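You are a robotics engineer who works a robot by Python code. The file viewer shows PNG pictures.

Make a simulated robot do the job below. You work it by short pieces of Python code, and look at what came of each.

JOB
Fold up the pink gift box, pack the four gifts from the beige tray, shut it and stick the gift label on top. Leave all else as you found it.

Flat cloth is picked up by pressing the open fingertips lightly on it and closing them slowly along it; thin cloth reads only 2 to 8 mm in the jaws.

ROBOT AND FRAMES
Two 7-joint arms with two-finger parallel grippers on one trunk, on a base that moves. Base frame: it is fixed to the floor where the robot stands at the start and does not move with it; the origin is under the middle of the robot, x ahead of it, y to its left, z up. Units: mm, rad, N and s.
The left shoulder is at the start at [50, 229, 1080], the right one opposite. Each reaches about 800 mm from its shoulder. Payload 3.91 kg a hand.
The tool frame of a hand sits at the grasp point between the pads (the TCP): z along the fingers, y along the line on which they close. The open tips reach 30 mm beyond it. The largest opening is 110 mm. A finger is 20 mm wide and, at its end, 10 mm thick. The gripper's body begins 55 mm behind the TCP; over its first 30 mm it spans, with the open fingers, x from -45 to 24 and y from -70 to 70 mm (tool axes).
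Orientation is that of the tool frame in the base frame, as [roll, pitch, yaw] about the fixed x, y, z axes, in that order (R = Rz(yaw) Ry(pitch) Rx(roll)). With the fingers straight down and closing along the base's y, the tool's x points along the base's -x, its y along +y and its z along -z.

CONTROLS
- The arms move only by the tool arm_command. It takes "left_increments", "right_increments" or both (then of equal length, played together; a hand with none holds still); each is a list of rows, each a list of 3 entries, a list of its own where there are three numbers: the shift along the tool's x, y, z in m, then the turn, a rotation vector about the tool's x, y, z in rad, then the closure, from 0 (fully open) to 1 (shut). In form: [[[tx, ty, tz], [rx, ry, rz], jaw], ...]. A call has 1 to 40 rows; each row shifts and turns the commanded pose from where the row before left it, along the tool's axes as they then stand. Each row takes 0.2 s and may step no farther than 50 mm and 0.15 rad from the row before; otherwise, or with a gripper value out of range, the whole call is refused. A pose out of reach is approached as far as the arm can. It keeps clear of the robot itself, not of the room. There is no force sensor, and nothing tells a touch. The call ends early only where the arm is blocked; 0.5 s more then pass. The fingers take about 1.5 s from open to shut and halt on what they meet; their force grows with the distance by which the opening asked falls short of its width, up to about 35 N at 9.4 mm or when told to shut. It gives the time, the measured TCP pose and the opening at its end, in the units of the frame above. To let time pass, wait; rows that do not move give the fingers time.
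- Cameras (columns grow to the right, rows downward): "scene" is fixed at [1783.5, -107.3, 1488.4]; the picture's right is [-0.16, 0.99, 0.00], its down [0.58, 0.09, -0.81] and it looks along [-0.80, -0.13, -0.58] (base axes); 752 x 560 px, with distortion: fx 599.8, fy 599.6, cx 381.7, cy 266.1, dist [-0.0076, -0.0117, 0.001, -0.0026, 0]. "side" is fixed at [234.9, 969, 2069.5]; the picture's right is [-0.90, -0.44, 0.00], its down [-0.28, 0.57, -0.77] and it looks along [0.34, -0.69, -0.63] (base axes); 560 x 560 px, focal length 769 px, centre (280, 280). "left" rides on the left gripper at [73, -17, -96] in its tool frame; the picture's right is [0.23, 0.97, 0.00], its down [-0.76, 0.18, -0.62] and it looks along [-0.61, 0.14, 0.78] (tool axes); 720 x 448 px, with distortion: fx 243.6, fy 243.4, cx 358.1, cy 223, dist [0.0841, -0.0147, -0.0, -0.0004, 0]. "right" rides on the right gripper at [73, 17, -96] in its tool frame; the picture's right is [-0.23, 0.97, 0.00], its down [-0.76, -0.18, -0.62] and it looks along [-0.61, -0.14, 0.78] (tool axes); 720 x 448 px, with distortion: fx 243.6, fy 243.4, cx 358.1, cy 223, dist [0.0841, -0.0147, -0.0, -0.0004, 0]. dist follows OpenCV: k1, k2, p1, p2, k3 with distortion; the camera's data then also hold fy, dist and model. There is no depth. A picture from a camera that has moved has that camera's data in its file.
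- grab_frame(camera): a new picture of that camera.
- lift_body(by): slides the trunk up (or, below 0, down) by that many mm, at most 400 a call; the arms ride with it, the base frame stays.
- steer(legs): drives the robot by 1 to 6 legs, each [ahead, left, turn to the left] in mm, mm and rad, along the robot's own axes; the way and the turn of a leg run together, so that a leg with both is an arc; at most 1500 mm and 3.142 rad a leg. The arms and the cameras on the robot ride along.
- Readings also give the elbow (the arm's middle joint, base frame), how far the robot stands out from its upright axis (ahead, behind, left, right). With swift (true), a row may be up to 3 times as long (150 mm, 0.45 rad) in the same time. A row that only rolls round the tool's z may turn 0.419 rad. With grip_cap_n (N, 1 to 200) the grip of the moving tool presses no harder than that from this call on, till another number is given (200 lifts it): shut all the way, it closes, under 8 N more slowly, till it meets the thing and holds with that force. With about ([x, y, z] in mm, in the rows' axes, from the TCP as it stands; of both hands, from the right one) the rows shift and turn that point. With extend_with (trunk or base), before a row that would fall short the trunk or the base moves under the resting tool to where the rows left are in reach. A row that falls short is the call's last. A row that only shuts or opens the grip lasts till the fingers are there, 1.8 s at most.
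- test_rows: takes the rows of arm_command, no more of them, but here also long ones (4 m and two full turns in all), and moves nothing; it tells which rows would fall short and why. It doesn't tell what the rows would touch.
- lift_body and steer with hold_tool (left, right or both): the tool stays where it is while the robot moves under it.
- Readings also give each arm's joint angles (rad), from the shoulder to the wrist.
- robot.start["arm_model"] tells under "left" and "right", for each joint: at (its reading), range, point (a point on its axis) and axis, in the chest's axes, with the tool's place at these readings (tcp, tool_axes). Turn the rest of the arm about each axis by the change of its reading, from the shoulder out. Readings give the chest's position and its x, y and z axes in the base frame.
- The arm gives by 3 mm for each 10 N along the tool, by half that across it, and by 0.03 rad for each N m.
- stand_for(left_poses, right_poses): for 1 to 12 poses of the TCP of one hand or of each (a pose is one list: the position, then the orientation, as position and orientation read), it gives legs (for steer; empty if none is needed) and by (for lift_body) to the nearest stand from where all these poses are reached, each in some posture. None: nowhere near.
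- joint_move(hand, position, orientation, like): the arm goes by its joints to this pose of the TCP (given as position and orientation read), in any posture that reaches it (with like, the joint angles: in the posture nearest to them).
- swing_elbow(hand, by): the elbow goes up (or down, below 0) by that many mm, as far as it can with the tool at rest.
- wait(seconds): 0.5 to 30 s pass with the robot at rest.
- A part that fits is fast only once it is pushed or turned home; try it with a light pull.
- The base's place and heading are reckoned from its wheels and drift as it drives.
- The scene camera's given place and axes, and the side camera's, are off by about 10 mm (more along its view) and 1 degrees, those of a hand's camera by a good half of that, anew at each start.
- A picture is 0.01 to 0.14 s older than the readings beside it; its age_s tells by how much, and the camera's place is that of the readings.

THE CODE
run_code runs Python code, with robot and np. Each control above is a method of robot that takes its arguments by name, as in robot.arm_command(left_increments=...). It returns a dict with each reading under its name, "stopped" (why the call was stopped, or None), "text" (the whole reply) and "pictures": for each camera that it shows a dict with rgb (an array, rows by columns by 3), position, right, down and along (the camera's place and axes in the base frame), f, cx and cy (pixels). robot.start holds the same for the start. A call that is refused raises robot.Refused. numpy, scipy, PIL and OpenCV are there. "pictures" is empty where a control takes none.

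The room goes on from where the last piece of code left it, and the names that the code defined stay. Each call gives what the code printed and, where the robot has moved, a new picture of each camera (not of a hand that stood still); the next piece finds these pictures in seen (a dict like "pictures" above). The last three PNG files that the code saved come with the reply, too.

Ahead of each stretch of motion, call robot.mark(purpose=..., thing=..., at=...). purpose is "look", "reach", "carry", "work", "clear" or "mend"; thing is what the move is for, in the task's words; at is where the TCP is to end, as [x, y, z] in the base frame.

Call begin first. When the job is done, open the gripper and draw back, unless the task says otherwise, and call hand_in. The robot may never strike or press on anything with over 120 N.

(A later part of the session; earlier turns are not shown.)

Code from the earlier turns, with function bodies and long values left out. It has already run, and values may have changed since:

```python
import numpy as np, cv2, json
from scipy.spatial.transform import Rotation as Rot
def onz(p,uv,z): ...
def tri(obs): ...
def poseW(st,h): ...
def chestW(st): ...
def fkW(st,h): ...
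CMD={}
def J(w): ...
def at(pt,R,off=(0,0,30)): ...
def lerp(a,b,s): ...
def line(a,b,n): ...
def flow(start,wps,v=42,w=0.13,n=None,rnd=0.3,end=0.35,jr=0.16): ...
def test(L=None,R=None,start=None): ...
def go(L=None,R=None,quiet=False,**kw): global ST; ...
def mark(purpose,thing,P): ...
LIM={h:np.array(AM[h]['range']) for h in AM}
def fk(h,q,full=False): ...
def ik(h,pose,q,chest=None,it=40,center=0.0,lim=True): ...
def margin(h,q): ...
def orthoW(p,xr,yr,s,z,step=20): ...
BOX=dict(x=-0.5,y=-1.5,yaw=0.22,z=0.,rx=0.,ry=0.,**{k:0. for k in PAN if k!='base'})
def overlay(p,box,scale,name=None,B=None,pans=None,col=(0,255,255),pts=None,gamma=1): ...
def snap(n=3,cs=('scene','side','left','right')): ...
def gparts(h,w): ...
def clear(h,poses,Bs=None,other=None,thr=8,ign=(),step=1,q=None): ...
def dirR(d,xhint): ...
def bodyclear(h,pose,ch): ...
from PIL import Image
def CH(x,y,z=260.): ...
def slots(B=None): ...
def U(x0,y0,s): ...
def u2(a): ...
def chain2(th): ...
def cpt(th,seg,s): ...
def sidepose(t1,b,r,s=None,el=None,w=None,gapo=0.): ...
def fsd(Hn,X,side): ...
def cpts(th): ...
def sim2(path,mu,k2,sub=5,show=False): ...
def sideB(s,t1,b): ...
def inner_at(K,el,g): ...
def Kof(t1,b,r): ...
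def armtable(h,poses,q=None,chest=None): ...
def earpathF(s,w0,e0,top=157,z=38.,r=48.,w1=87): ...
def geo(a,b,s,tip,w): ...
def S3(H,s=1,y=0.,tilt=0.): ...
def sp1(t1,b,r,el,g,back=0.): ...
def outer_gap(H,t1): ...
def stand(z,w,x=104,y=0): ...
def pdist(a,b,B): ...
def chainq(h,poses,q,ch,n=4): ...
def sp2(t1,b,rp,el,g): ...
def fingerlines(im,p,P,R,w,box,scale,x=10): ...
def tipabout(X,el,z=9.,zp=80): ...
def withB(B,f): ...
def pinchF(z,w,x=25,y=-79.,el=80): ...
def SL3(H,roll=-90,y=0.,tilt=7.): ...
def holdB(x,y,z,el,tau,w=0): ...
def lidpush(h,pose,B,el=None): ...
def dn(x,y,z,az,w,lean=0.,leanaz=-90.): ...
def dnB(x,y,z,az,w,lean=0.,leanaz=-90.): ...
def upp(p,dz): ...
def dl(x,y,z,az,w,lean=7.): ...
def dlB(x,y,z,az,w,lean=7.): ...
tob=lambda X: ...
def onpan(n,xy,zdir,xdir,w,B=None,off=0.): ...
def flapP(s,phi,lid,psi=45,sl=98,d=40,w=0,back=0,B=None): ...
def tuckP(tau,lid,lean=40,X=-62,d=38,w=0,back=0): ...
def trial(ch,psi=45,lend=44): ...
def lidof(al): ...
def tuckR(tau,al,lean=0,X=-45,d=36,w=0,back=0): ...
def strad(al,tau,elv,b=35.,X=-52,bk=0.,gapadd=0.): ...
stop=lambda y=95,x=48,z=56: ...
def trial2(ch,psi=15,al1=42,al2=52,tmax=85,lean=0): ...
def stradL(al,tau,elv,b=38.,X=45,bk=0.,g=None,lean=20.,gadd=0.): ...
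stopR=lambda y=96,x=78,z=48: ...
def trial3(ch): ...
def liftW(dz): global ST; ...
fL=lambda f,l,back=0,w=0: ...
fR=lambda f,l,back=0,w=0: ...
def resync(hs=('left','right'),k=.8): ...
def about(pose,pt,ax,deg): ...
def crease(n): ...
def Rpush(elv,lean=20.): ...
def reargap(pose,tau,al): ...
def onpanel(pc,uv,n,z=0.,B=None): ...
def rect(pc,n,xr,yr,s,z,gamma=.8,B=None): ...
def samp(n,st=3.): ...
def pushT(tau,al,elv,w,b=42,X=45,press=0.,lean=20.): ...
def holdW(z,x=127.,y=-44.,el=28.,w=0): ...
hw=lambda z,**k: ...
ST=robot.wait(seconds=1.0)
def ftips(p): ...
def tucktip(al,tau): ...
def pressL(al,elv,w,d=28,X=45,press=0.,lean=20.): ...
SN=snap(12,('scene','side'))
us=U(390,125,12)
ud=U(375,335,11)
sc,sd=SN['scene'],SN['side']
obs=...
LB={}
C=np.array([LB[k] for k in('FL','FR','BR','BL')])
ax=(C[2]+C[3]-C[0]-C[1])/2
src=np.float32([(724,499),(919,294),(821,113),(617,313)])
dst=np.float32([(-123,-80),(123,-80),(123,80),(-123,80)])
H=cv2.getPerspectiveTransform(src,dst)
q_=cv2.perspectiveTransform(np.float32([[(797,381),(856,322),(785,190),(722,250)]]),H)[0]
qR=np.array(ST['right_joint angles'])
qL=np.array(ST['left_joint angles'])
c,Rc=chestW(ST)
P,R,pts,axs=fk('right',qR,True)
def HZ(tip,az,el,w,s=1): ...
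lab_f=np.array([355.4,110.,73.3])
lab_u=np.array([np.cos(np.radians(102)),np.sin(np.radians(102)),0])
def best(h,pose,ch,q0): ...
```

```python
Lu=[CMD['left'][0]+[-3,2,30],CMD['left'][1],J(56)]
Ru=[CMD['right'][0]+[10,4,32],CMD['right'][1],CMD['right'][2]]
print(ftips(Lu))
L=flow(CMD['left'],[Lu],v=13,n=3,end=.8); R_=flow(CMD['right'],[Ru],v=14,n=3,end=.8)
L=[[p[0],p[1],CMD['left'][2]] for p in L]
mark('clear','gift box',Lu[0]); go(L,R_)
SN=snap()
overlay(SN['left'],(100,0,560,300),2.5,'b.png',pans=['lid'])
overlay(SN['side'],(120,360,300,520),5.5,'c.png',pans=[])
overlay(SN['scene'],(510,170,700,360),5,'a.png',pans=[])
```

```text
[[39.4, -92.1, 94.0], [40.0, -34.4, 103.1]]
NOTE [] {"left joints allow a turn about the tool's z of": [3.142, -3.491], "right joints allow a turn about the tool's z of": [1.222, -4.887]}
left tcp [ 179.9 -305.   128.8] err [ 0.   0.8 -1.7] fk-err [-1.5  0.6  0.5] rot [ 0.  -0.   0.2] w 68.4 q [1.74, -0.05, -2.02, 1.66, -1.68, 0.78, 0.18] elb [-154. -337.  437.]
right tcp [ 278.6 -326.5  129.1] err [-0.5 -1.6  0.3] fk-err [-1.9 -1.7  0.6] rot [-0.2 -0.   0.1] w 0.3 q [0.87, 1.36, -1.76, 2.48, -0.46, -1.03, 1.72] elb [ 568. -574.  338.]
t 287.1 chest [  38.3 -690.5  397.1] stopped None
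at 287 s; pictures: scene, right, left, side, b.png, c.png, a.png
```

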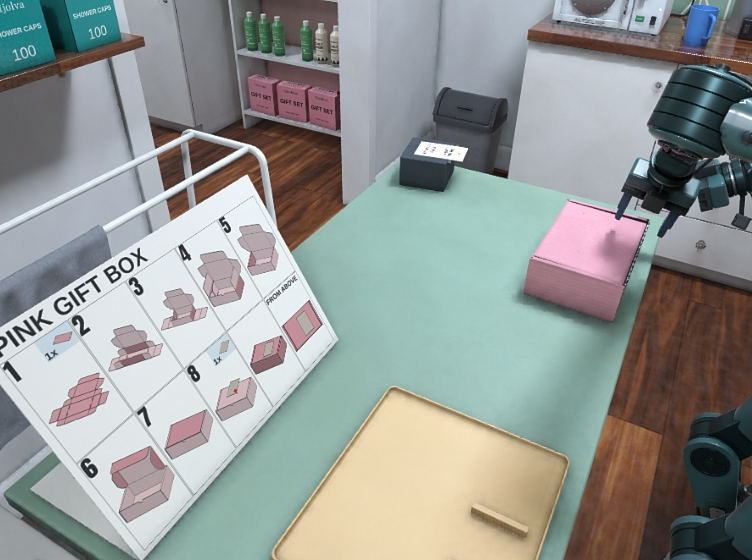

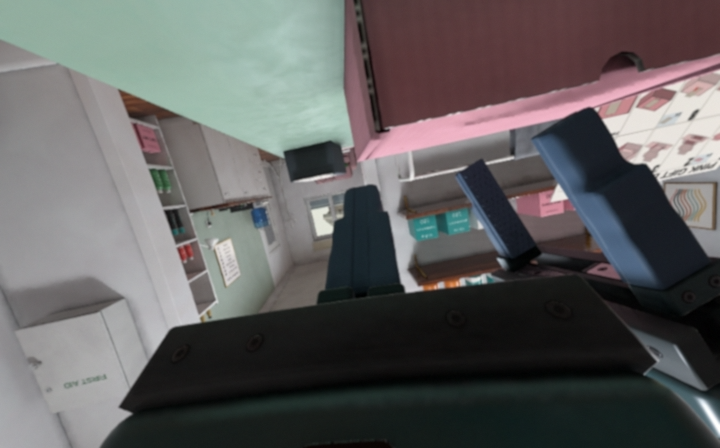

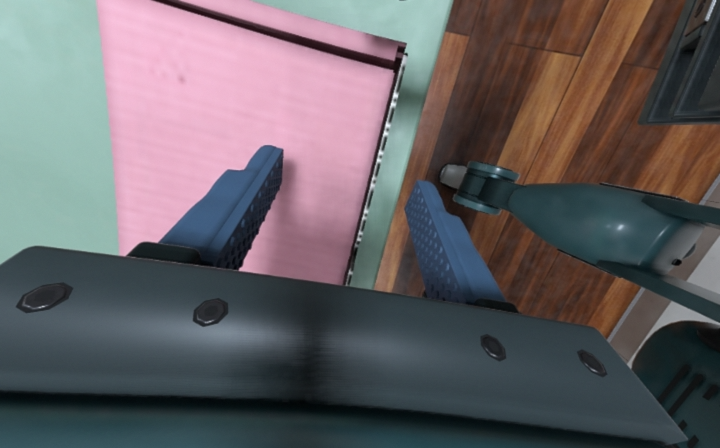

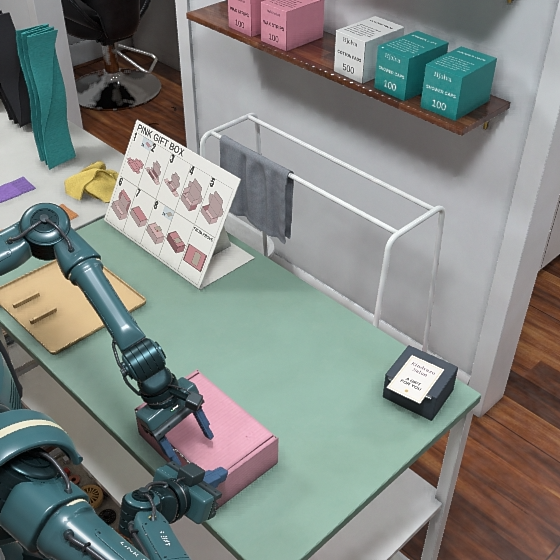

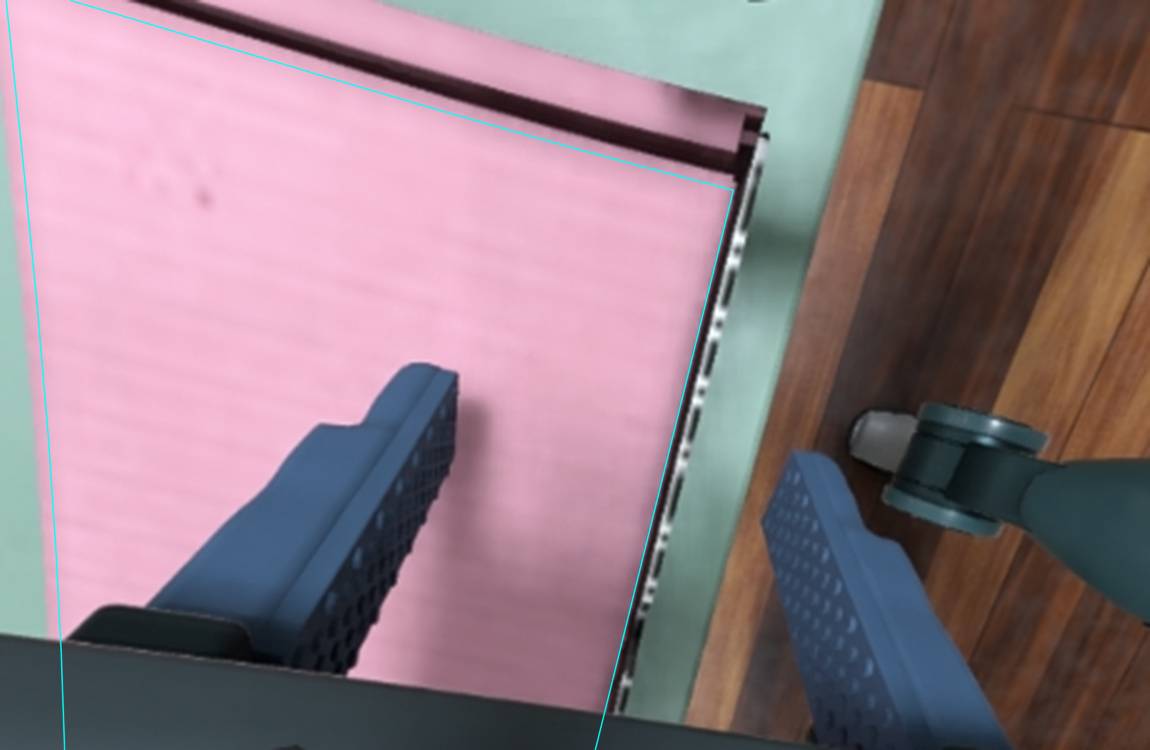

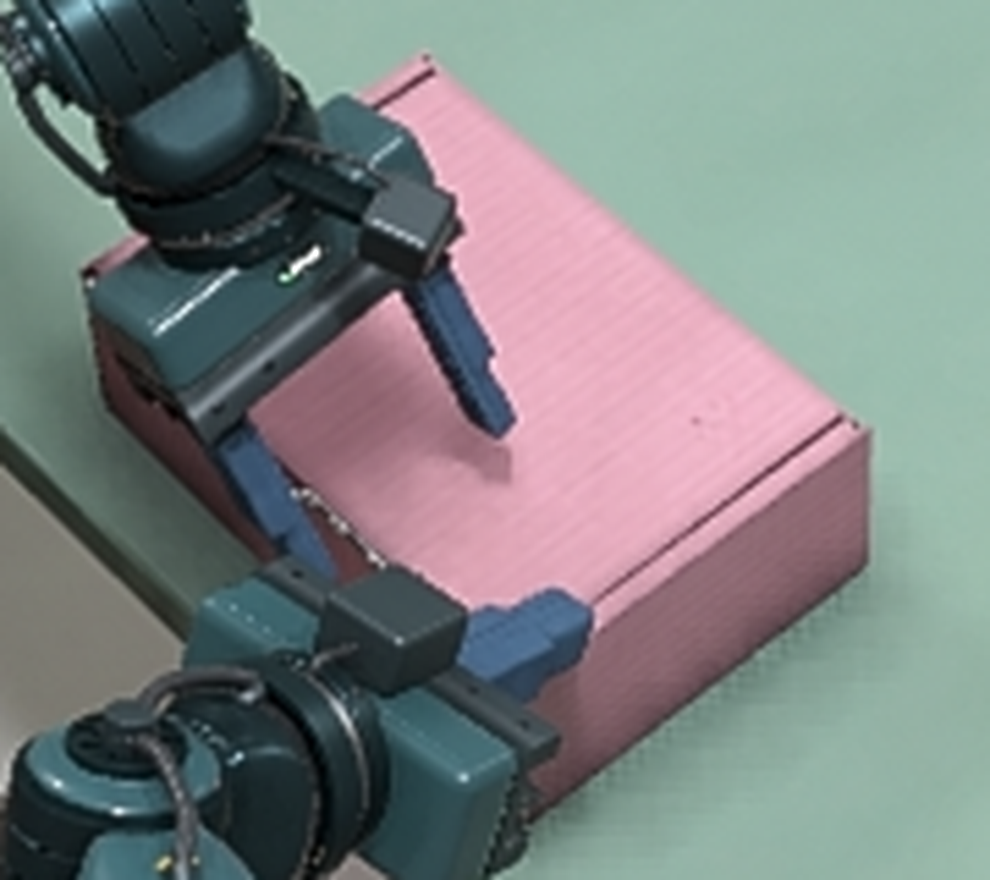

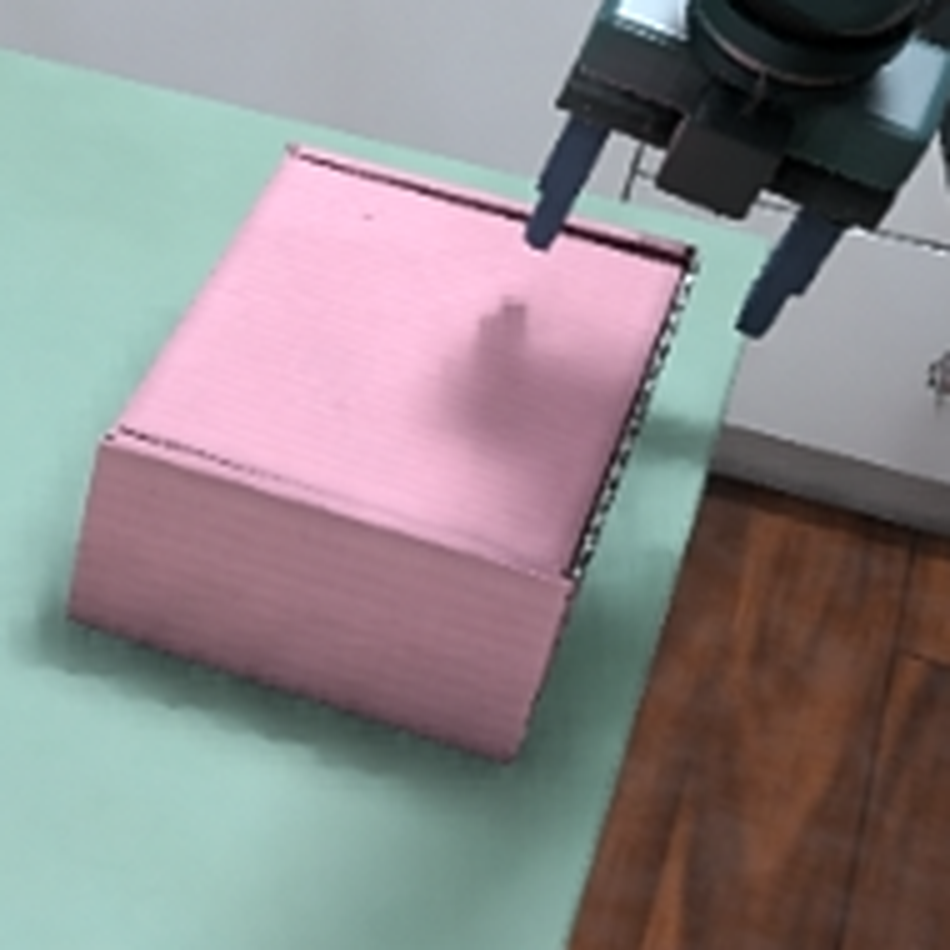

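```python
DZ=-127
Rpre=HZ(lab_f-38*lab_u+[0,0,6],102,5,26,1)
Rhi=[Rpre[0]+[0,0,-DZ],Rpre[1],Rpre[2]]
Rm=lerp(CMD['right'],Rhi,.25); Rm[0]=Rm[0]+[12,0,28]; Rm[2]=1.
R_=flow(CMD['right'],[Rm,Rhi],v=44,w=.14)
Lw=dnB(-50,38,135,90,30,10,-90)
Lm=lerp(CMD['left'],Lw,.3); Lm[0]=Lm[0]+[0,0,14]
L=flow(CMD['left'],[Lm,Lw],v=40,w=.14,n=len(R_))
print(len(L),len(R_))
BOX.update(lid=lidof(-1.2))
clear('right',R_,other=L,thr=12); clear('left',L,other=R_,thr=12)
test(L,R_)
qR=np.array(ST['right_joint angles'])
for s in(1,-1):
  for cz in(397,430):
    pl=HZ((160,-278,95),89.4,14,0,s); ch=CH(39,-690,cz)
    sol={}
    rng=np.random.default_rng(0)
    for k in range(60):
        q0=np.array([rng.uniform(-1,1.5),rng.uniform(0,1.6),rng.uniform(-2,0),2.2,rng.uniform(-1.5,.5),-1,2.5 if s==1 else 0])
        q,e,el=ik('right',pl,q0,ch,it=40)
        if e<1: sol[round(el[2]/30)]=(np.round(q,2).tolist(),el.round())
    print(s,cz); [print('   ',sol[k]) for k in sorted(sol)]
```

```text
13 13
right clearance: ok | q [0.93, 0.71, -0.95, 1.06, -0.34, -0.01, 3.0] [ 457. -436.  260.]
left clearance: ok | q [1.8, -0.0, -2.03, 1.38, -1.42, 1.13, 1.33] [-172. -337.  460.]
TEST 13 rows: every row is in reach
1 397
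    ([-0.07, 0.55, -0.93, 2.21, -0.96, -1.12, 2.85], array([ 415., -645.,  123.]))
    ([0.18, 0.66, -1.19, 2.21, -0.9, -1.32, 3.0], array([ 443., -585.,  146.]))
1 430
    ([-0.1, 0.53, -0.91, 2.11, -1.03, -1.05, 2.94], array([ 410., -656.,  154.]))
-1 397
    ([0.04, 0.61, -1.04, 2.21, -0.93, -1.21, -0.22], array([ 430., -618.,  133.]))
    ([0.11, 0.63, -1.11, 2.21, -0.92, -1.26, -0.18], array([ 437., -603.,  139.]))
    ([0.5, 0.71, -1.53, 2.21, -0.8, -1.51, 0.03], array([ 455., -520.,  180.]))
    ([0.7, 0.7, -1.75, 2.21, -0.73, -1.62, 0.15], array([ 453., -481.,  204.]))
-1 430
    ([-0.0, 0.58, -1.03, 2.11, -1.01, -1.14, -0.14], array([ 424., -630.,  162.]))
    ([0.07, 0.62, -1.11, 2.11, -0.98, -1.2, -0.09], array([ 433., -611.,  168.]))
    ([0.46, 0.7, -1.55, 2.11, -0.85, -1.46, 0.11], array([ 451., -527.,  205.]))
    ([0.68, 0.68, -1.79, 2.11, -0.77, -1.59, 0.23], array([ 447., -483.,  230.]))
at 287 s; pictures: scene, side
```

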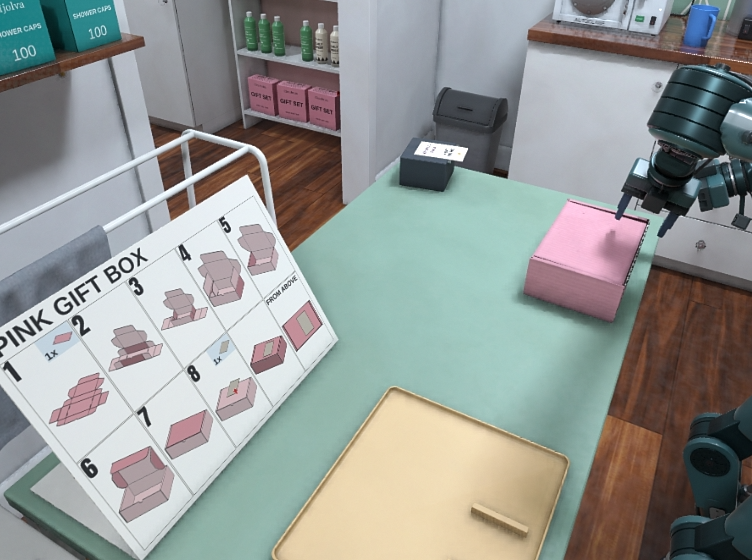

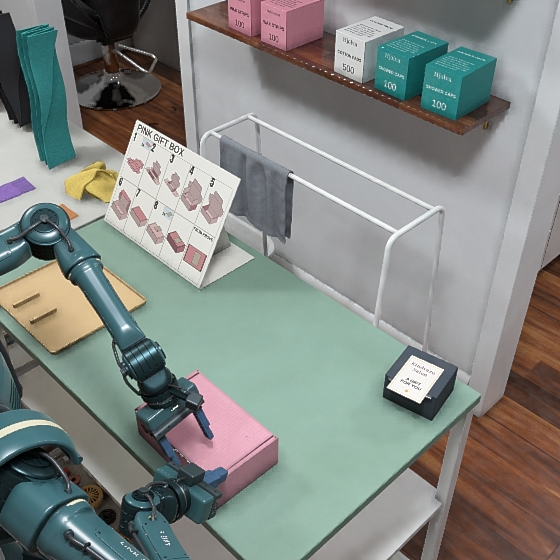

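```python
Rpre=HZ(lab_f-38*lab_u+[0,0,6],102,5,26,-1)
Rhi=[Rpre[0]+[0,0,-DZ],Rpre[1],Rpre[2]]
Rm=lerp(CMD['right'],Rhi,.25); Rm[0]=Rm[0]+[12,0,28]; Rm[2]=1.
R_=flow(CMD['right'],[Rm,Rhi],v=44,w=.14)
L=flow(CMD['left'],[Lm,Lw],v=40,w=.14,n=len(R_))
qe=clear('right',R_,other=L,thr=12); clear('left',L,other=R_,thr=12)
t=test(L,R_)
chainq('right',[Rpre,HZ(lab_f+14*lab_u,102,5,26,-1)],qe,CH(38.5,-690.5,270))
if 'every row' in t['text']:
    mark('reach','gift label',Rhi[0]); go(L,R_)
    SN=snap()
    overlay(SN['right'],(0,0,720,448),1.8,'a.png',pans=[],pts=np.array([LB[k] for k in LB]))
    overlay(SN['left'],(0,0,720,448),1.6,'b.png',pans=['lid'])
```

```text
right clearance: ok | q [1.14, 0.78, -1.38, 1.06, -1.35, -0.18, 1.16] [ 471. -425.  303.]
left clearance: ok | q [1.8, -0.0, -2.03, 1.38, -1.42, 1.13, 1.33] [-172. -337.  460.]
TEST 14 rows: every row is in reach
   [1.29, 0.54, -1.68, 0.64, -1.9, -0.27, 1.94] e 0 m 0.6 [ 408. -374.  192.] body 479
NOTE [] {"left joints allow a turn about the tool's z of": [4.189, -1.745], "right joints allow a turn about the tool's z of": [6.283, -4.538]}
left tcp [  89.2 -201.3  163.3] err [-0.7  0.8 -1.9] fk-err [-0.3  1.3 -1.3] rot [ 0.  -0.1  0. ] w 30.4 q [1.8, 0.0, -2.03, 1.39, -1.42, 1.13, 1.33] elb [-171. -337.  459.]
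right tcp [367.9  43.9 209.9] err [-1.6  0.3  1. ] fk-err [-0.8  1.1  0.8] rot [-0.2  0.1 -0. ] w 25.6 q [1.18, 0.78, -1.45, 1.07, -1.28, -0.2, 1.13] elb [ 473. -421.  313.]
t 291.3 chest [  40.1 -689.2  397.3] stopped None
at 291 s; pictures: scene, right, left, side, a.png, b.png
```

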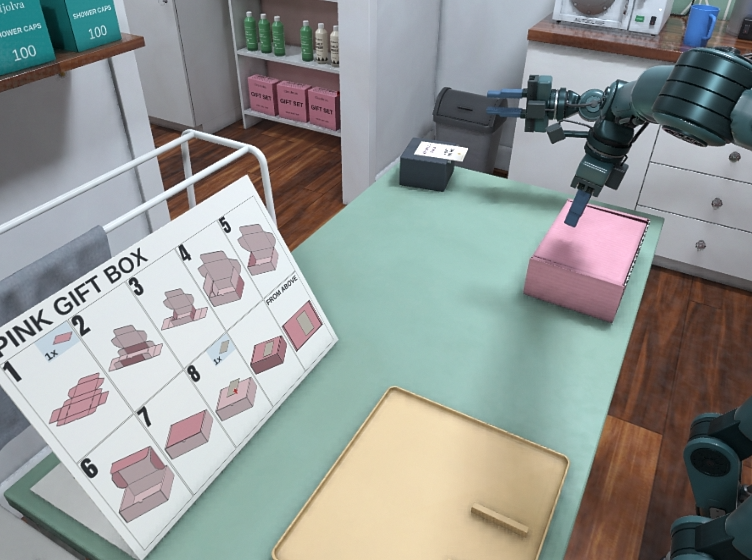

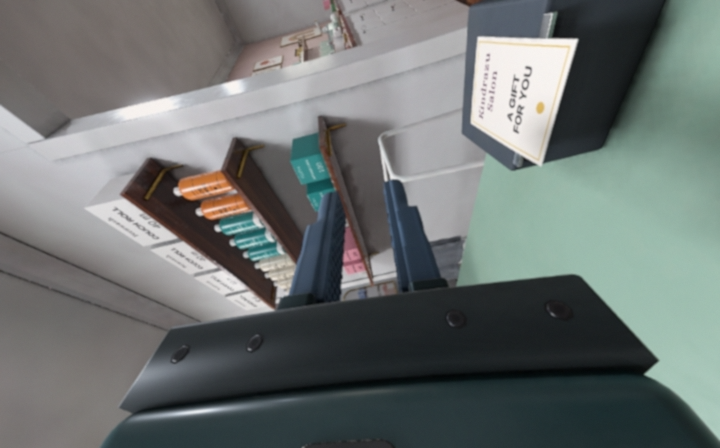

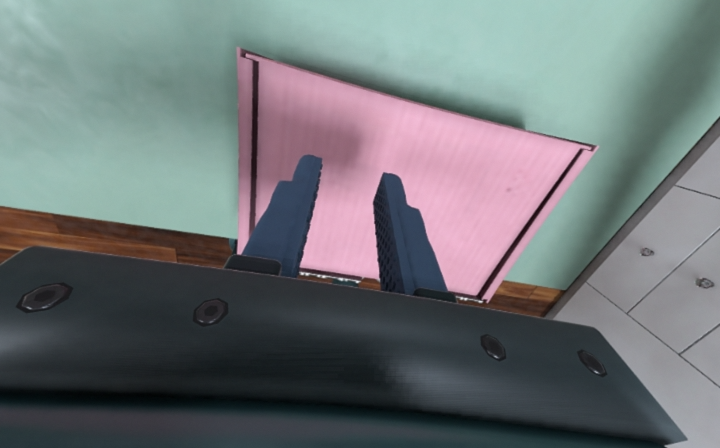

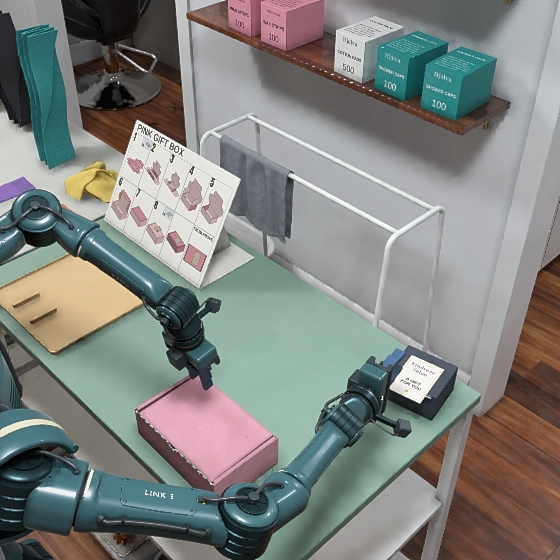

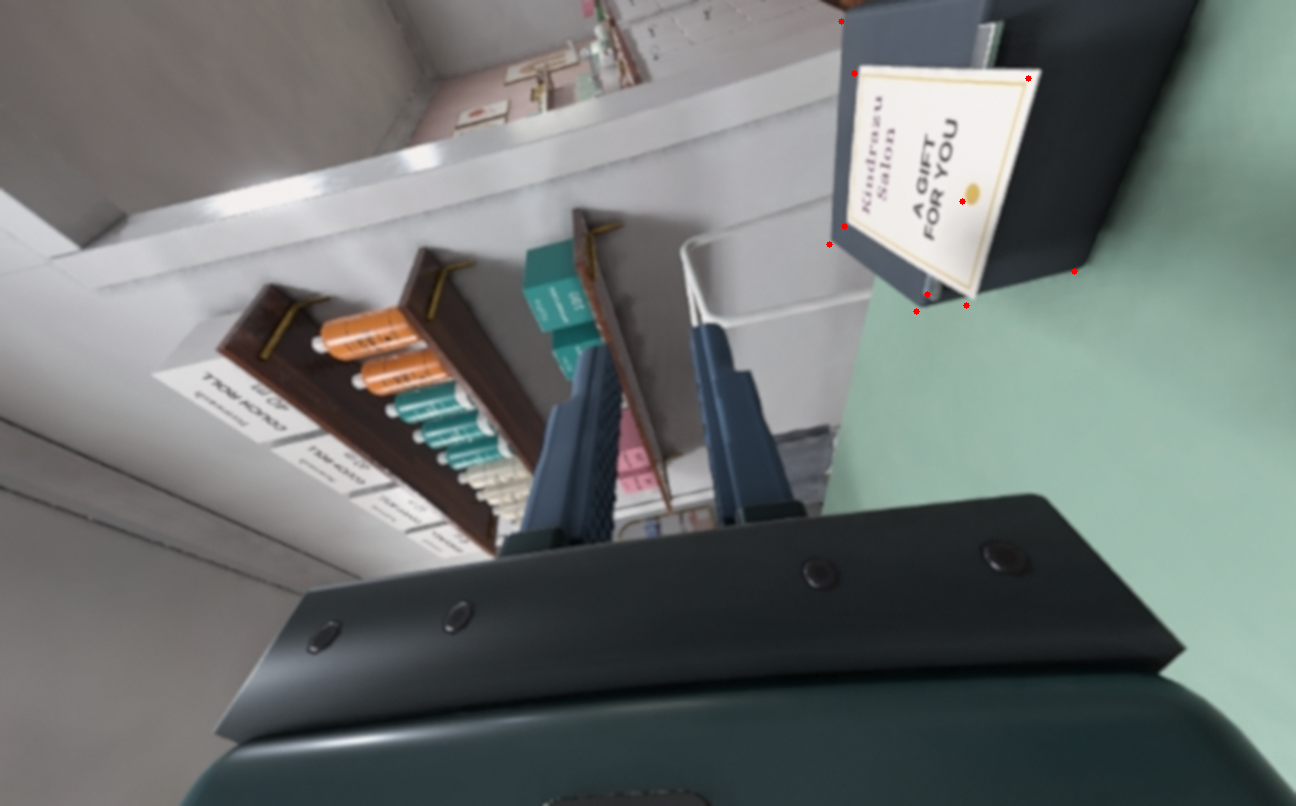

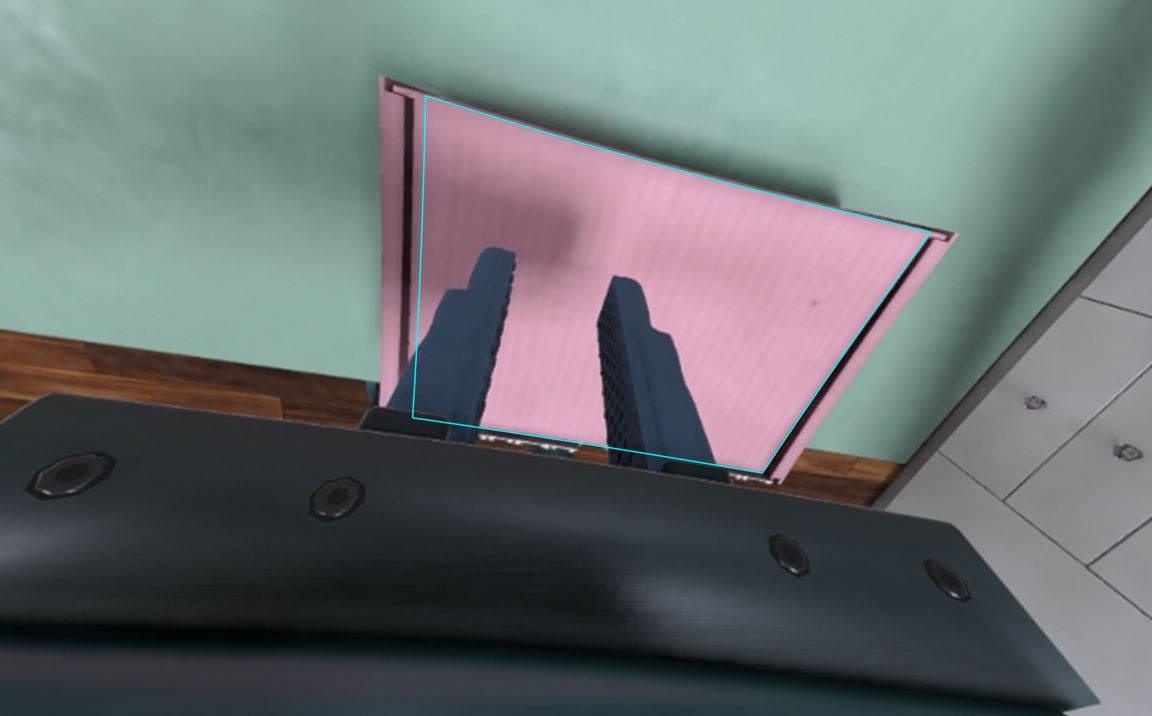

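```python
SNhi=SN
def liftH(dz,hold):
    global ST
    c_0=chestW(ST)[0]; st=robot.lift_body(by=dz,hold_tool=hold); ST=st; print(st['stopped'],chestW(st)[0]-c_0,st['time'])
    for h in CMD:
        P,R=poseW(st,h); P2,R2=fkW(st,h); print(h,'was',CMD[h][0],'read',P,'fk',P2,np.round(st[h+'_joint angles'],2).tolist())
        CMD[h]=[(P+P2)/2,Rot.from_matrix([R,R2]).mean().as_matrix(),CMD[h][2]]
mark('reach','gift label',Rpre[0]); liftH(DZ,'left')
SN=snap()
overlay(SN['right'],(200,40,560,320),3.4,'a.png',pans=[],pts=np.array([LB[k] for k in LB]))
overlay(SN['scene'],(390,100,580,220),6,'b.png',pans=[],pts=np.array([CMD['right'][0]+CMD['right'][1]@[0,s*14,30] for s in(1,-1)]))
```

```text
None [  -1.4   -1.7 -125.3] 293.9
left was [  89.8 -202.1  165.2] read [  89.5 -200.8  163.6] fk [  89.  -202.7  164.2] [2.0, 0.04, -1.89, 1.37, -1.25, 1.33, 1.24]
right was [369.5  43.6 208.9] read [368.5  44.4  82.6] fk [367.9  42.9  83.2] [1.19, 0.78, -1.47, 1.07, -1.29, -0.21, 1.15]
at 294 s; pictures: scene, right, side, a.png, b.png
```

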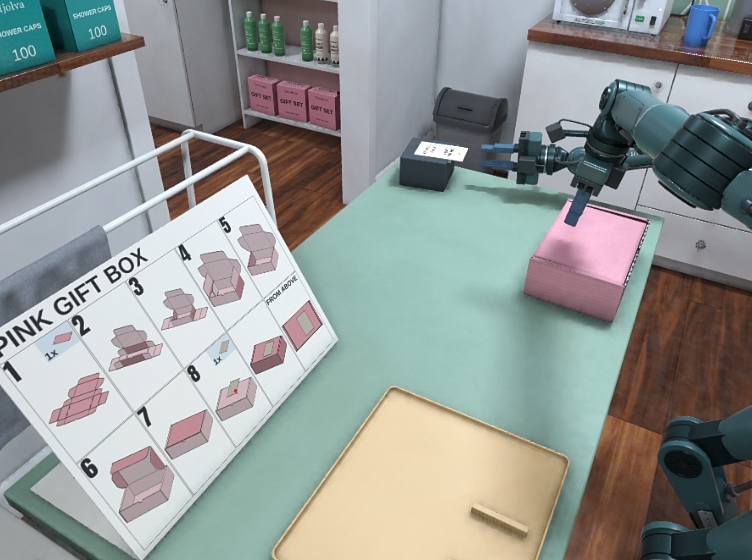

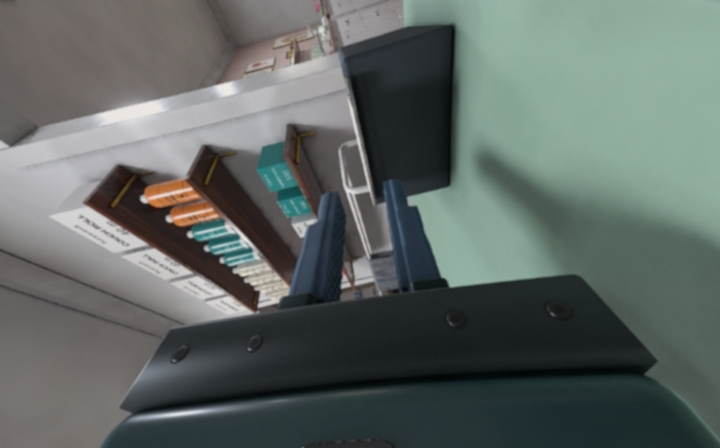

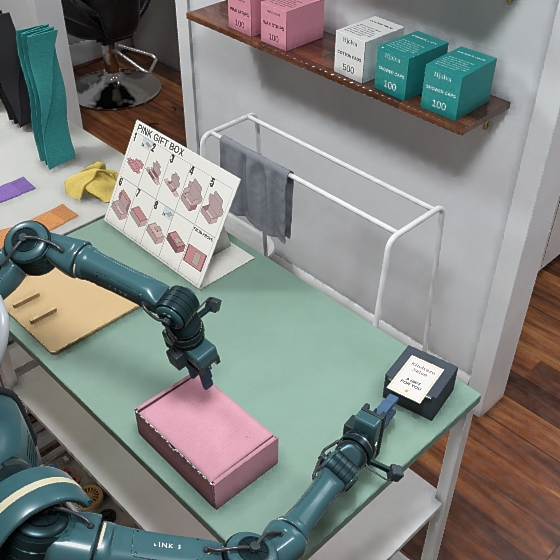

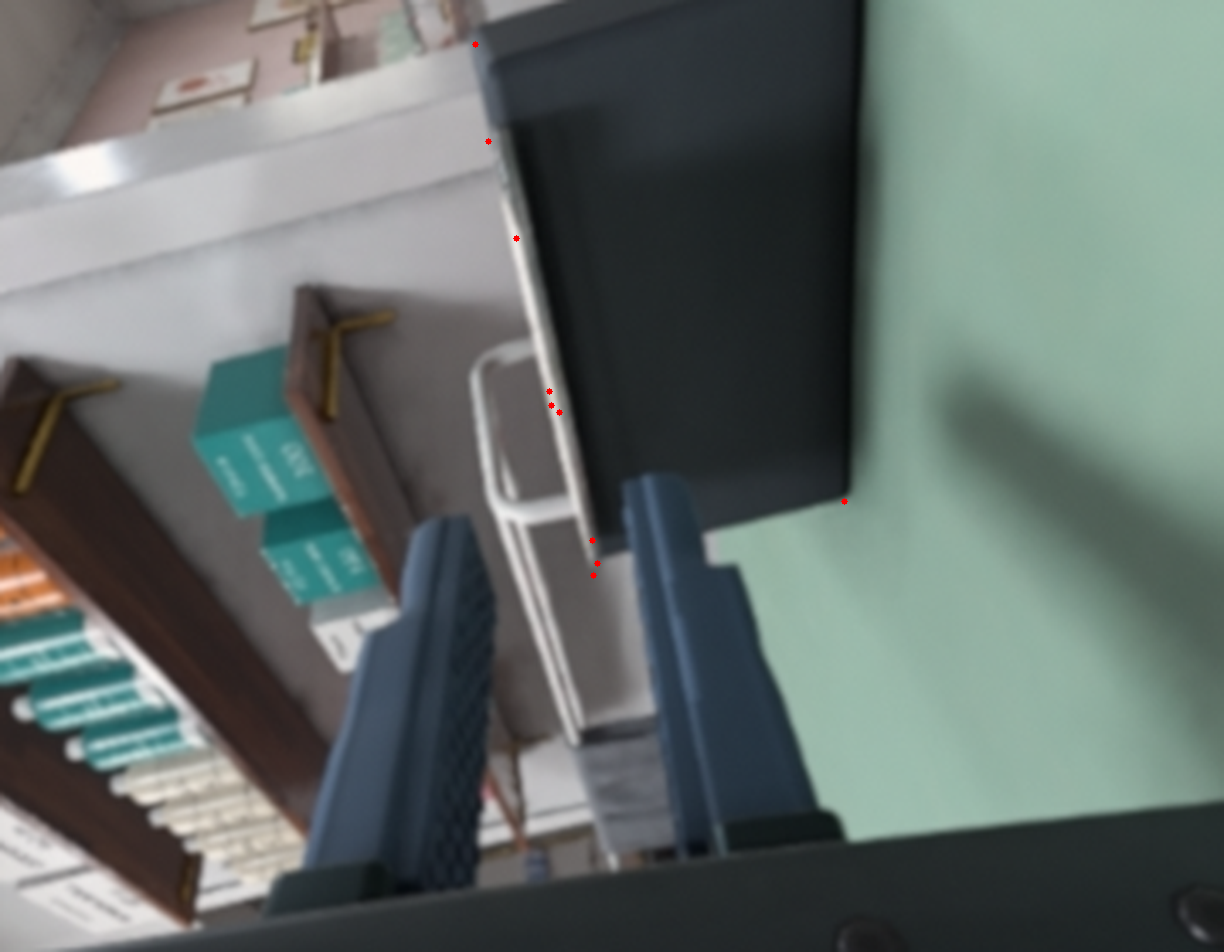

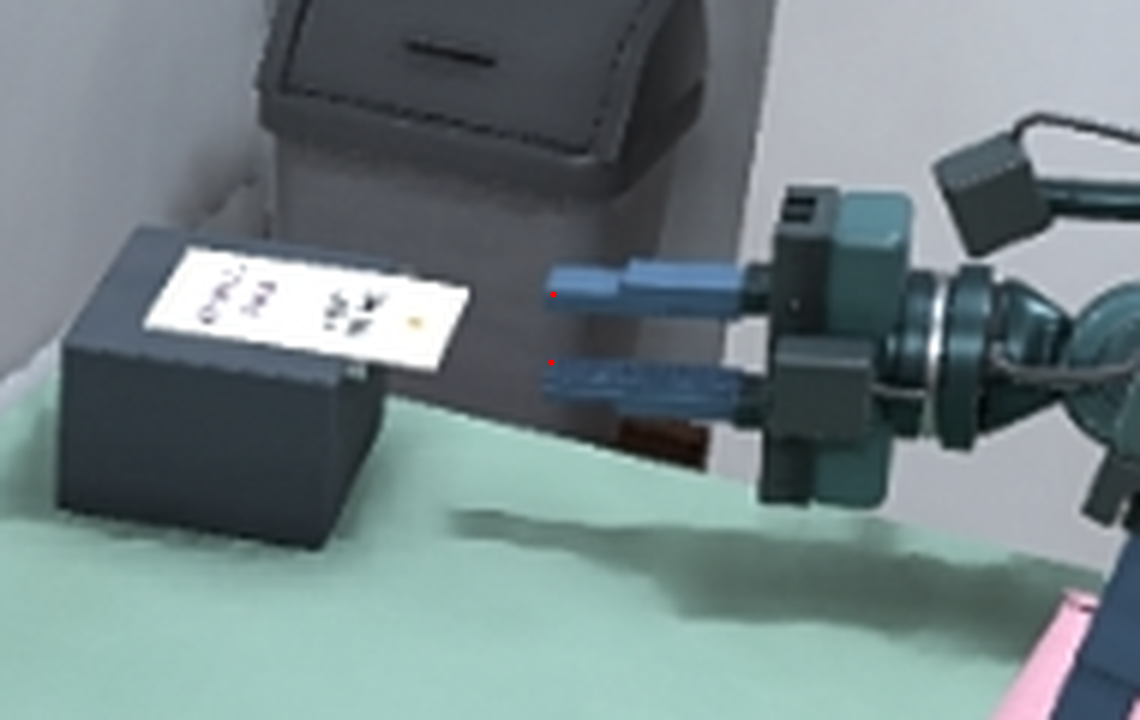

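```python
im=overlay(SNhi['right'],(450,0,610,185),6,'a.png',pans=[])
im=overlay(SN['right'],(320,40,420,220),6,'b.png',pans=[],gamma=.8)
uh=U(0,0,1.8); ph=SNhi['right']
for k,uv in dict(FR=(1041,69),FL=(973,297),BR=(860,66),BL=(848,226),dot=(972,194),barR=(1003,22),barL=(938,298)).items(): print(k,onz(ph,uh(*uv),73.5).round(1),LB.get(k))
print(SN['right']['position'])
```

```text
FR [396.3 114.8  73.5] [393.2 118.   73.6]
FL [322.7 100.9  73.5] [317.7 102.   73.7]
BR [372.3 228.5  73.5] [369.1 230.9  74.8]
BL [296.  211.5  73.5] [294.1 214.9  74. ]
dot [355.7 122.3  73.5] [351.9 125.   74.2]
barR [403.4 137.5  73.5] None
barL [309.1 118.7  73.5] [303.7 128.3  71.7]
[465.3 -36.   74.2]
at 294 s; pictures: a.png, b.png
```

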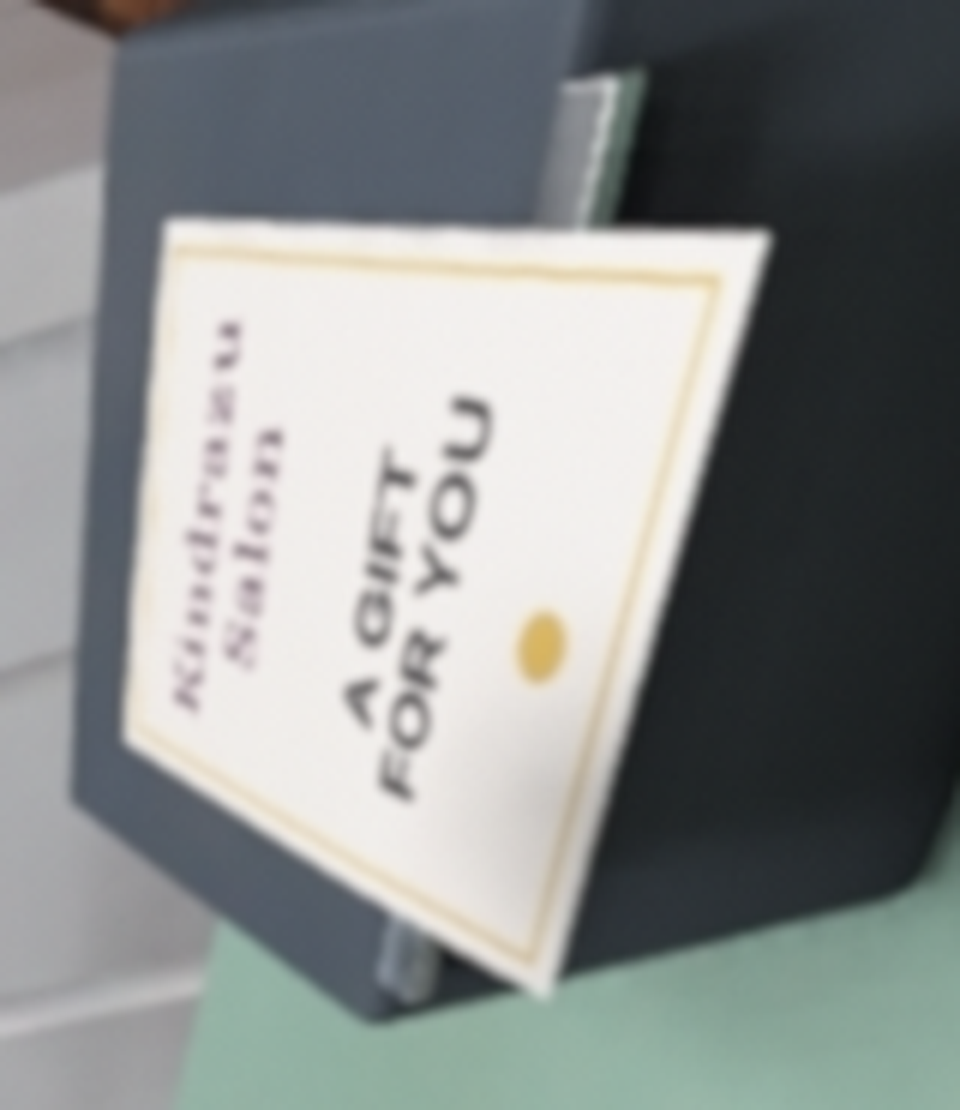

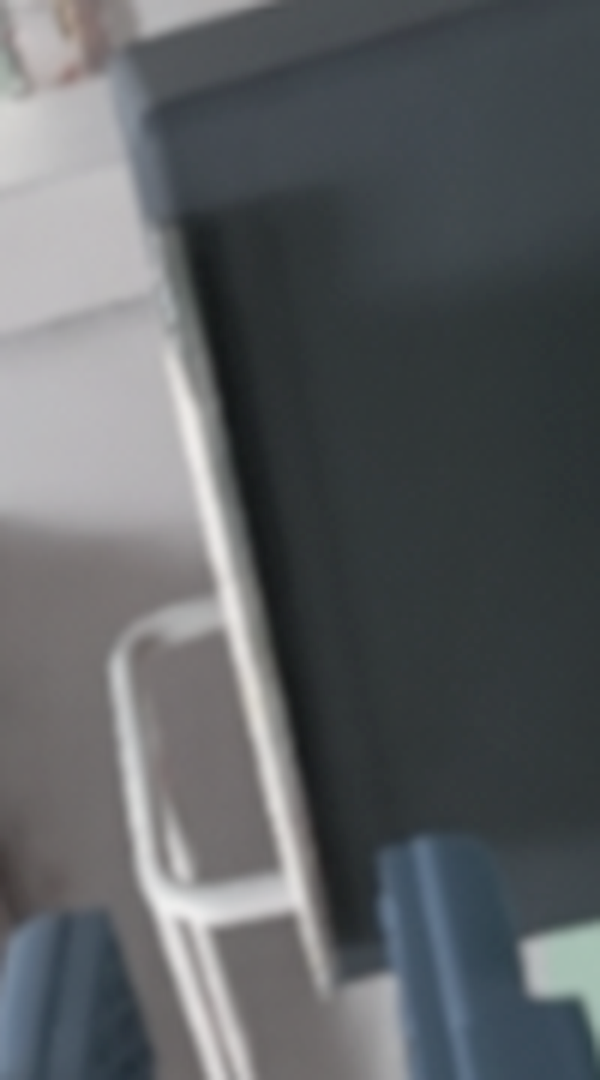

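```python
lab_f=np.array([359.3,108.2,74.0])
g0=HZ(lab_f-6*lab_u+[0,0,.6],102,2.5,26,-1); g1=HZ(lab_f+15*lab_u,102,2,26,-1)
R_=flow(CMD['right'],[g0,g1],v=20,w=.05)
clear('right',R_,thr=15); t=test(None,R_)
if 'every row' in t['text']:
    mark('reach','gift label',g1[0]); go(None,R_)
    SN=snap()
    overlay(SN['right'],(260,40,460,280),4,'a.png',pans=[],gamma=.8)
    overlay(SN['scene'],(390,110,540,210),7,'b.png',pans=[])
    overlay(SN['side'],(360,335,470,445),9,'c.png',pans=[])
```

```text
right clearance: ok | q [1.27, 0.51, -1.68, 0.58, -1.91, -0.35, 1.95] [ 402. -374.  186.]
TEST 4 rows: every row is in reach
NOTE [] {"right joints allow a turn about the tool's z of": [1.047, -5.236]}
right tcp [361.8  94.6  74.9] err [-0.6  1.1 -0.1] fk-err [-1.3 -0.5  0.7] rot [-0.2  0.3  0.2] w 25.6 q [1.28, 0.52, -1.71, 0.59, -1.87, -0.36, 1.94] elb [ 406. -371.  188.]
t 295.2 chest [  38.5 -690.9  272. ] stopped None
at 295 s; pictures: scene, right, side, a.png, b.png, c.png
```

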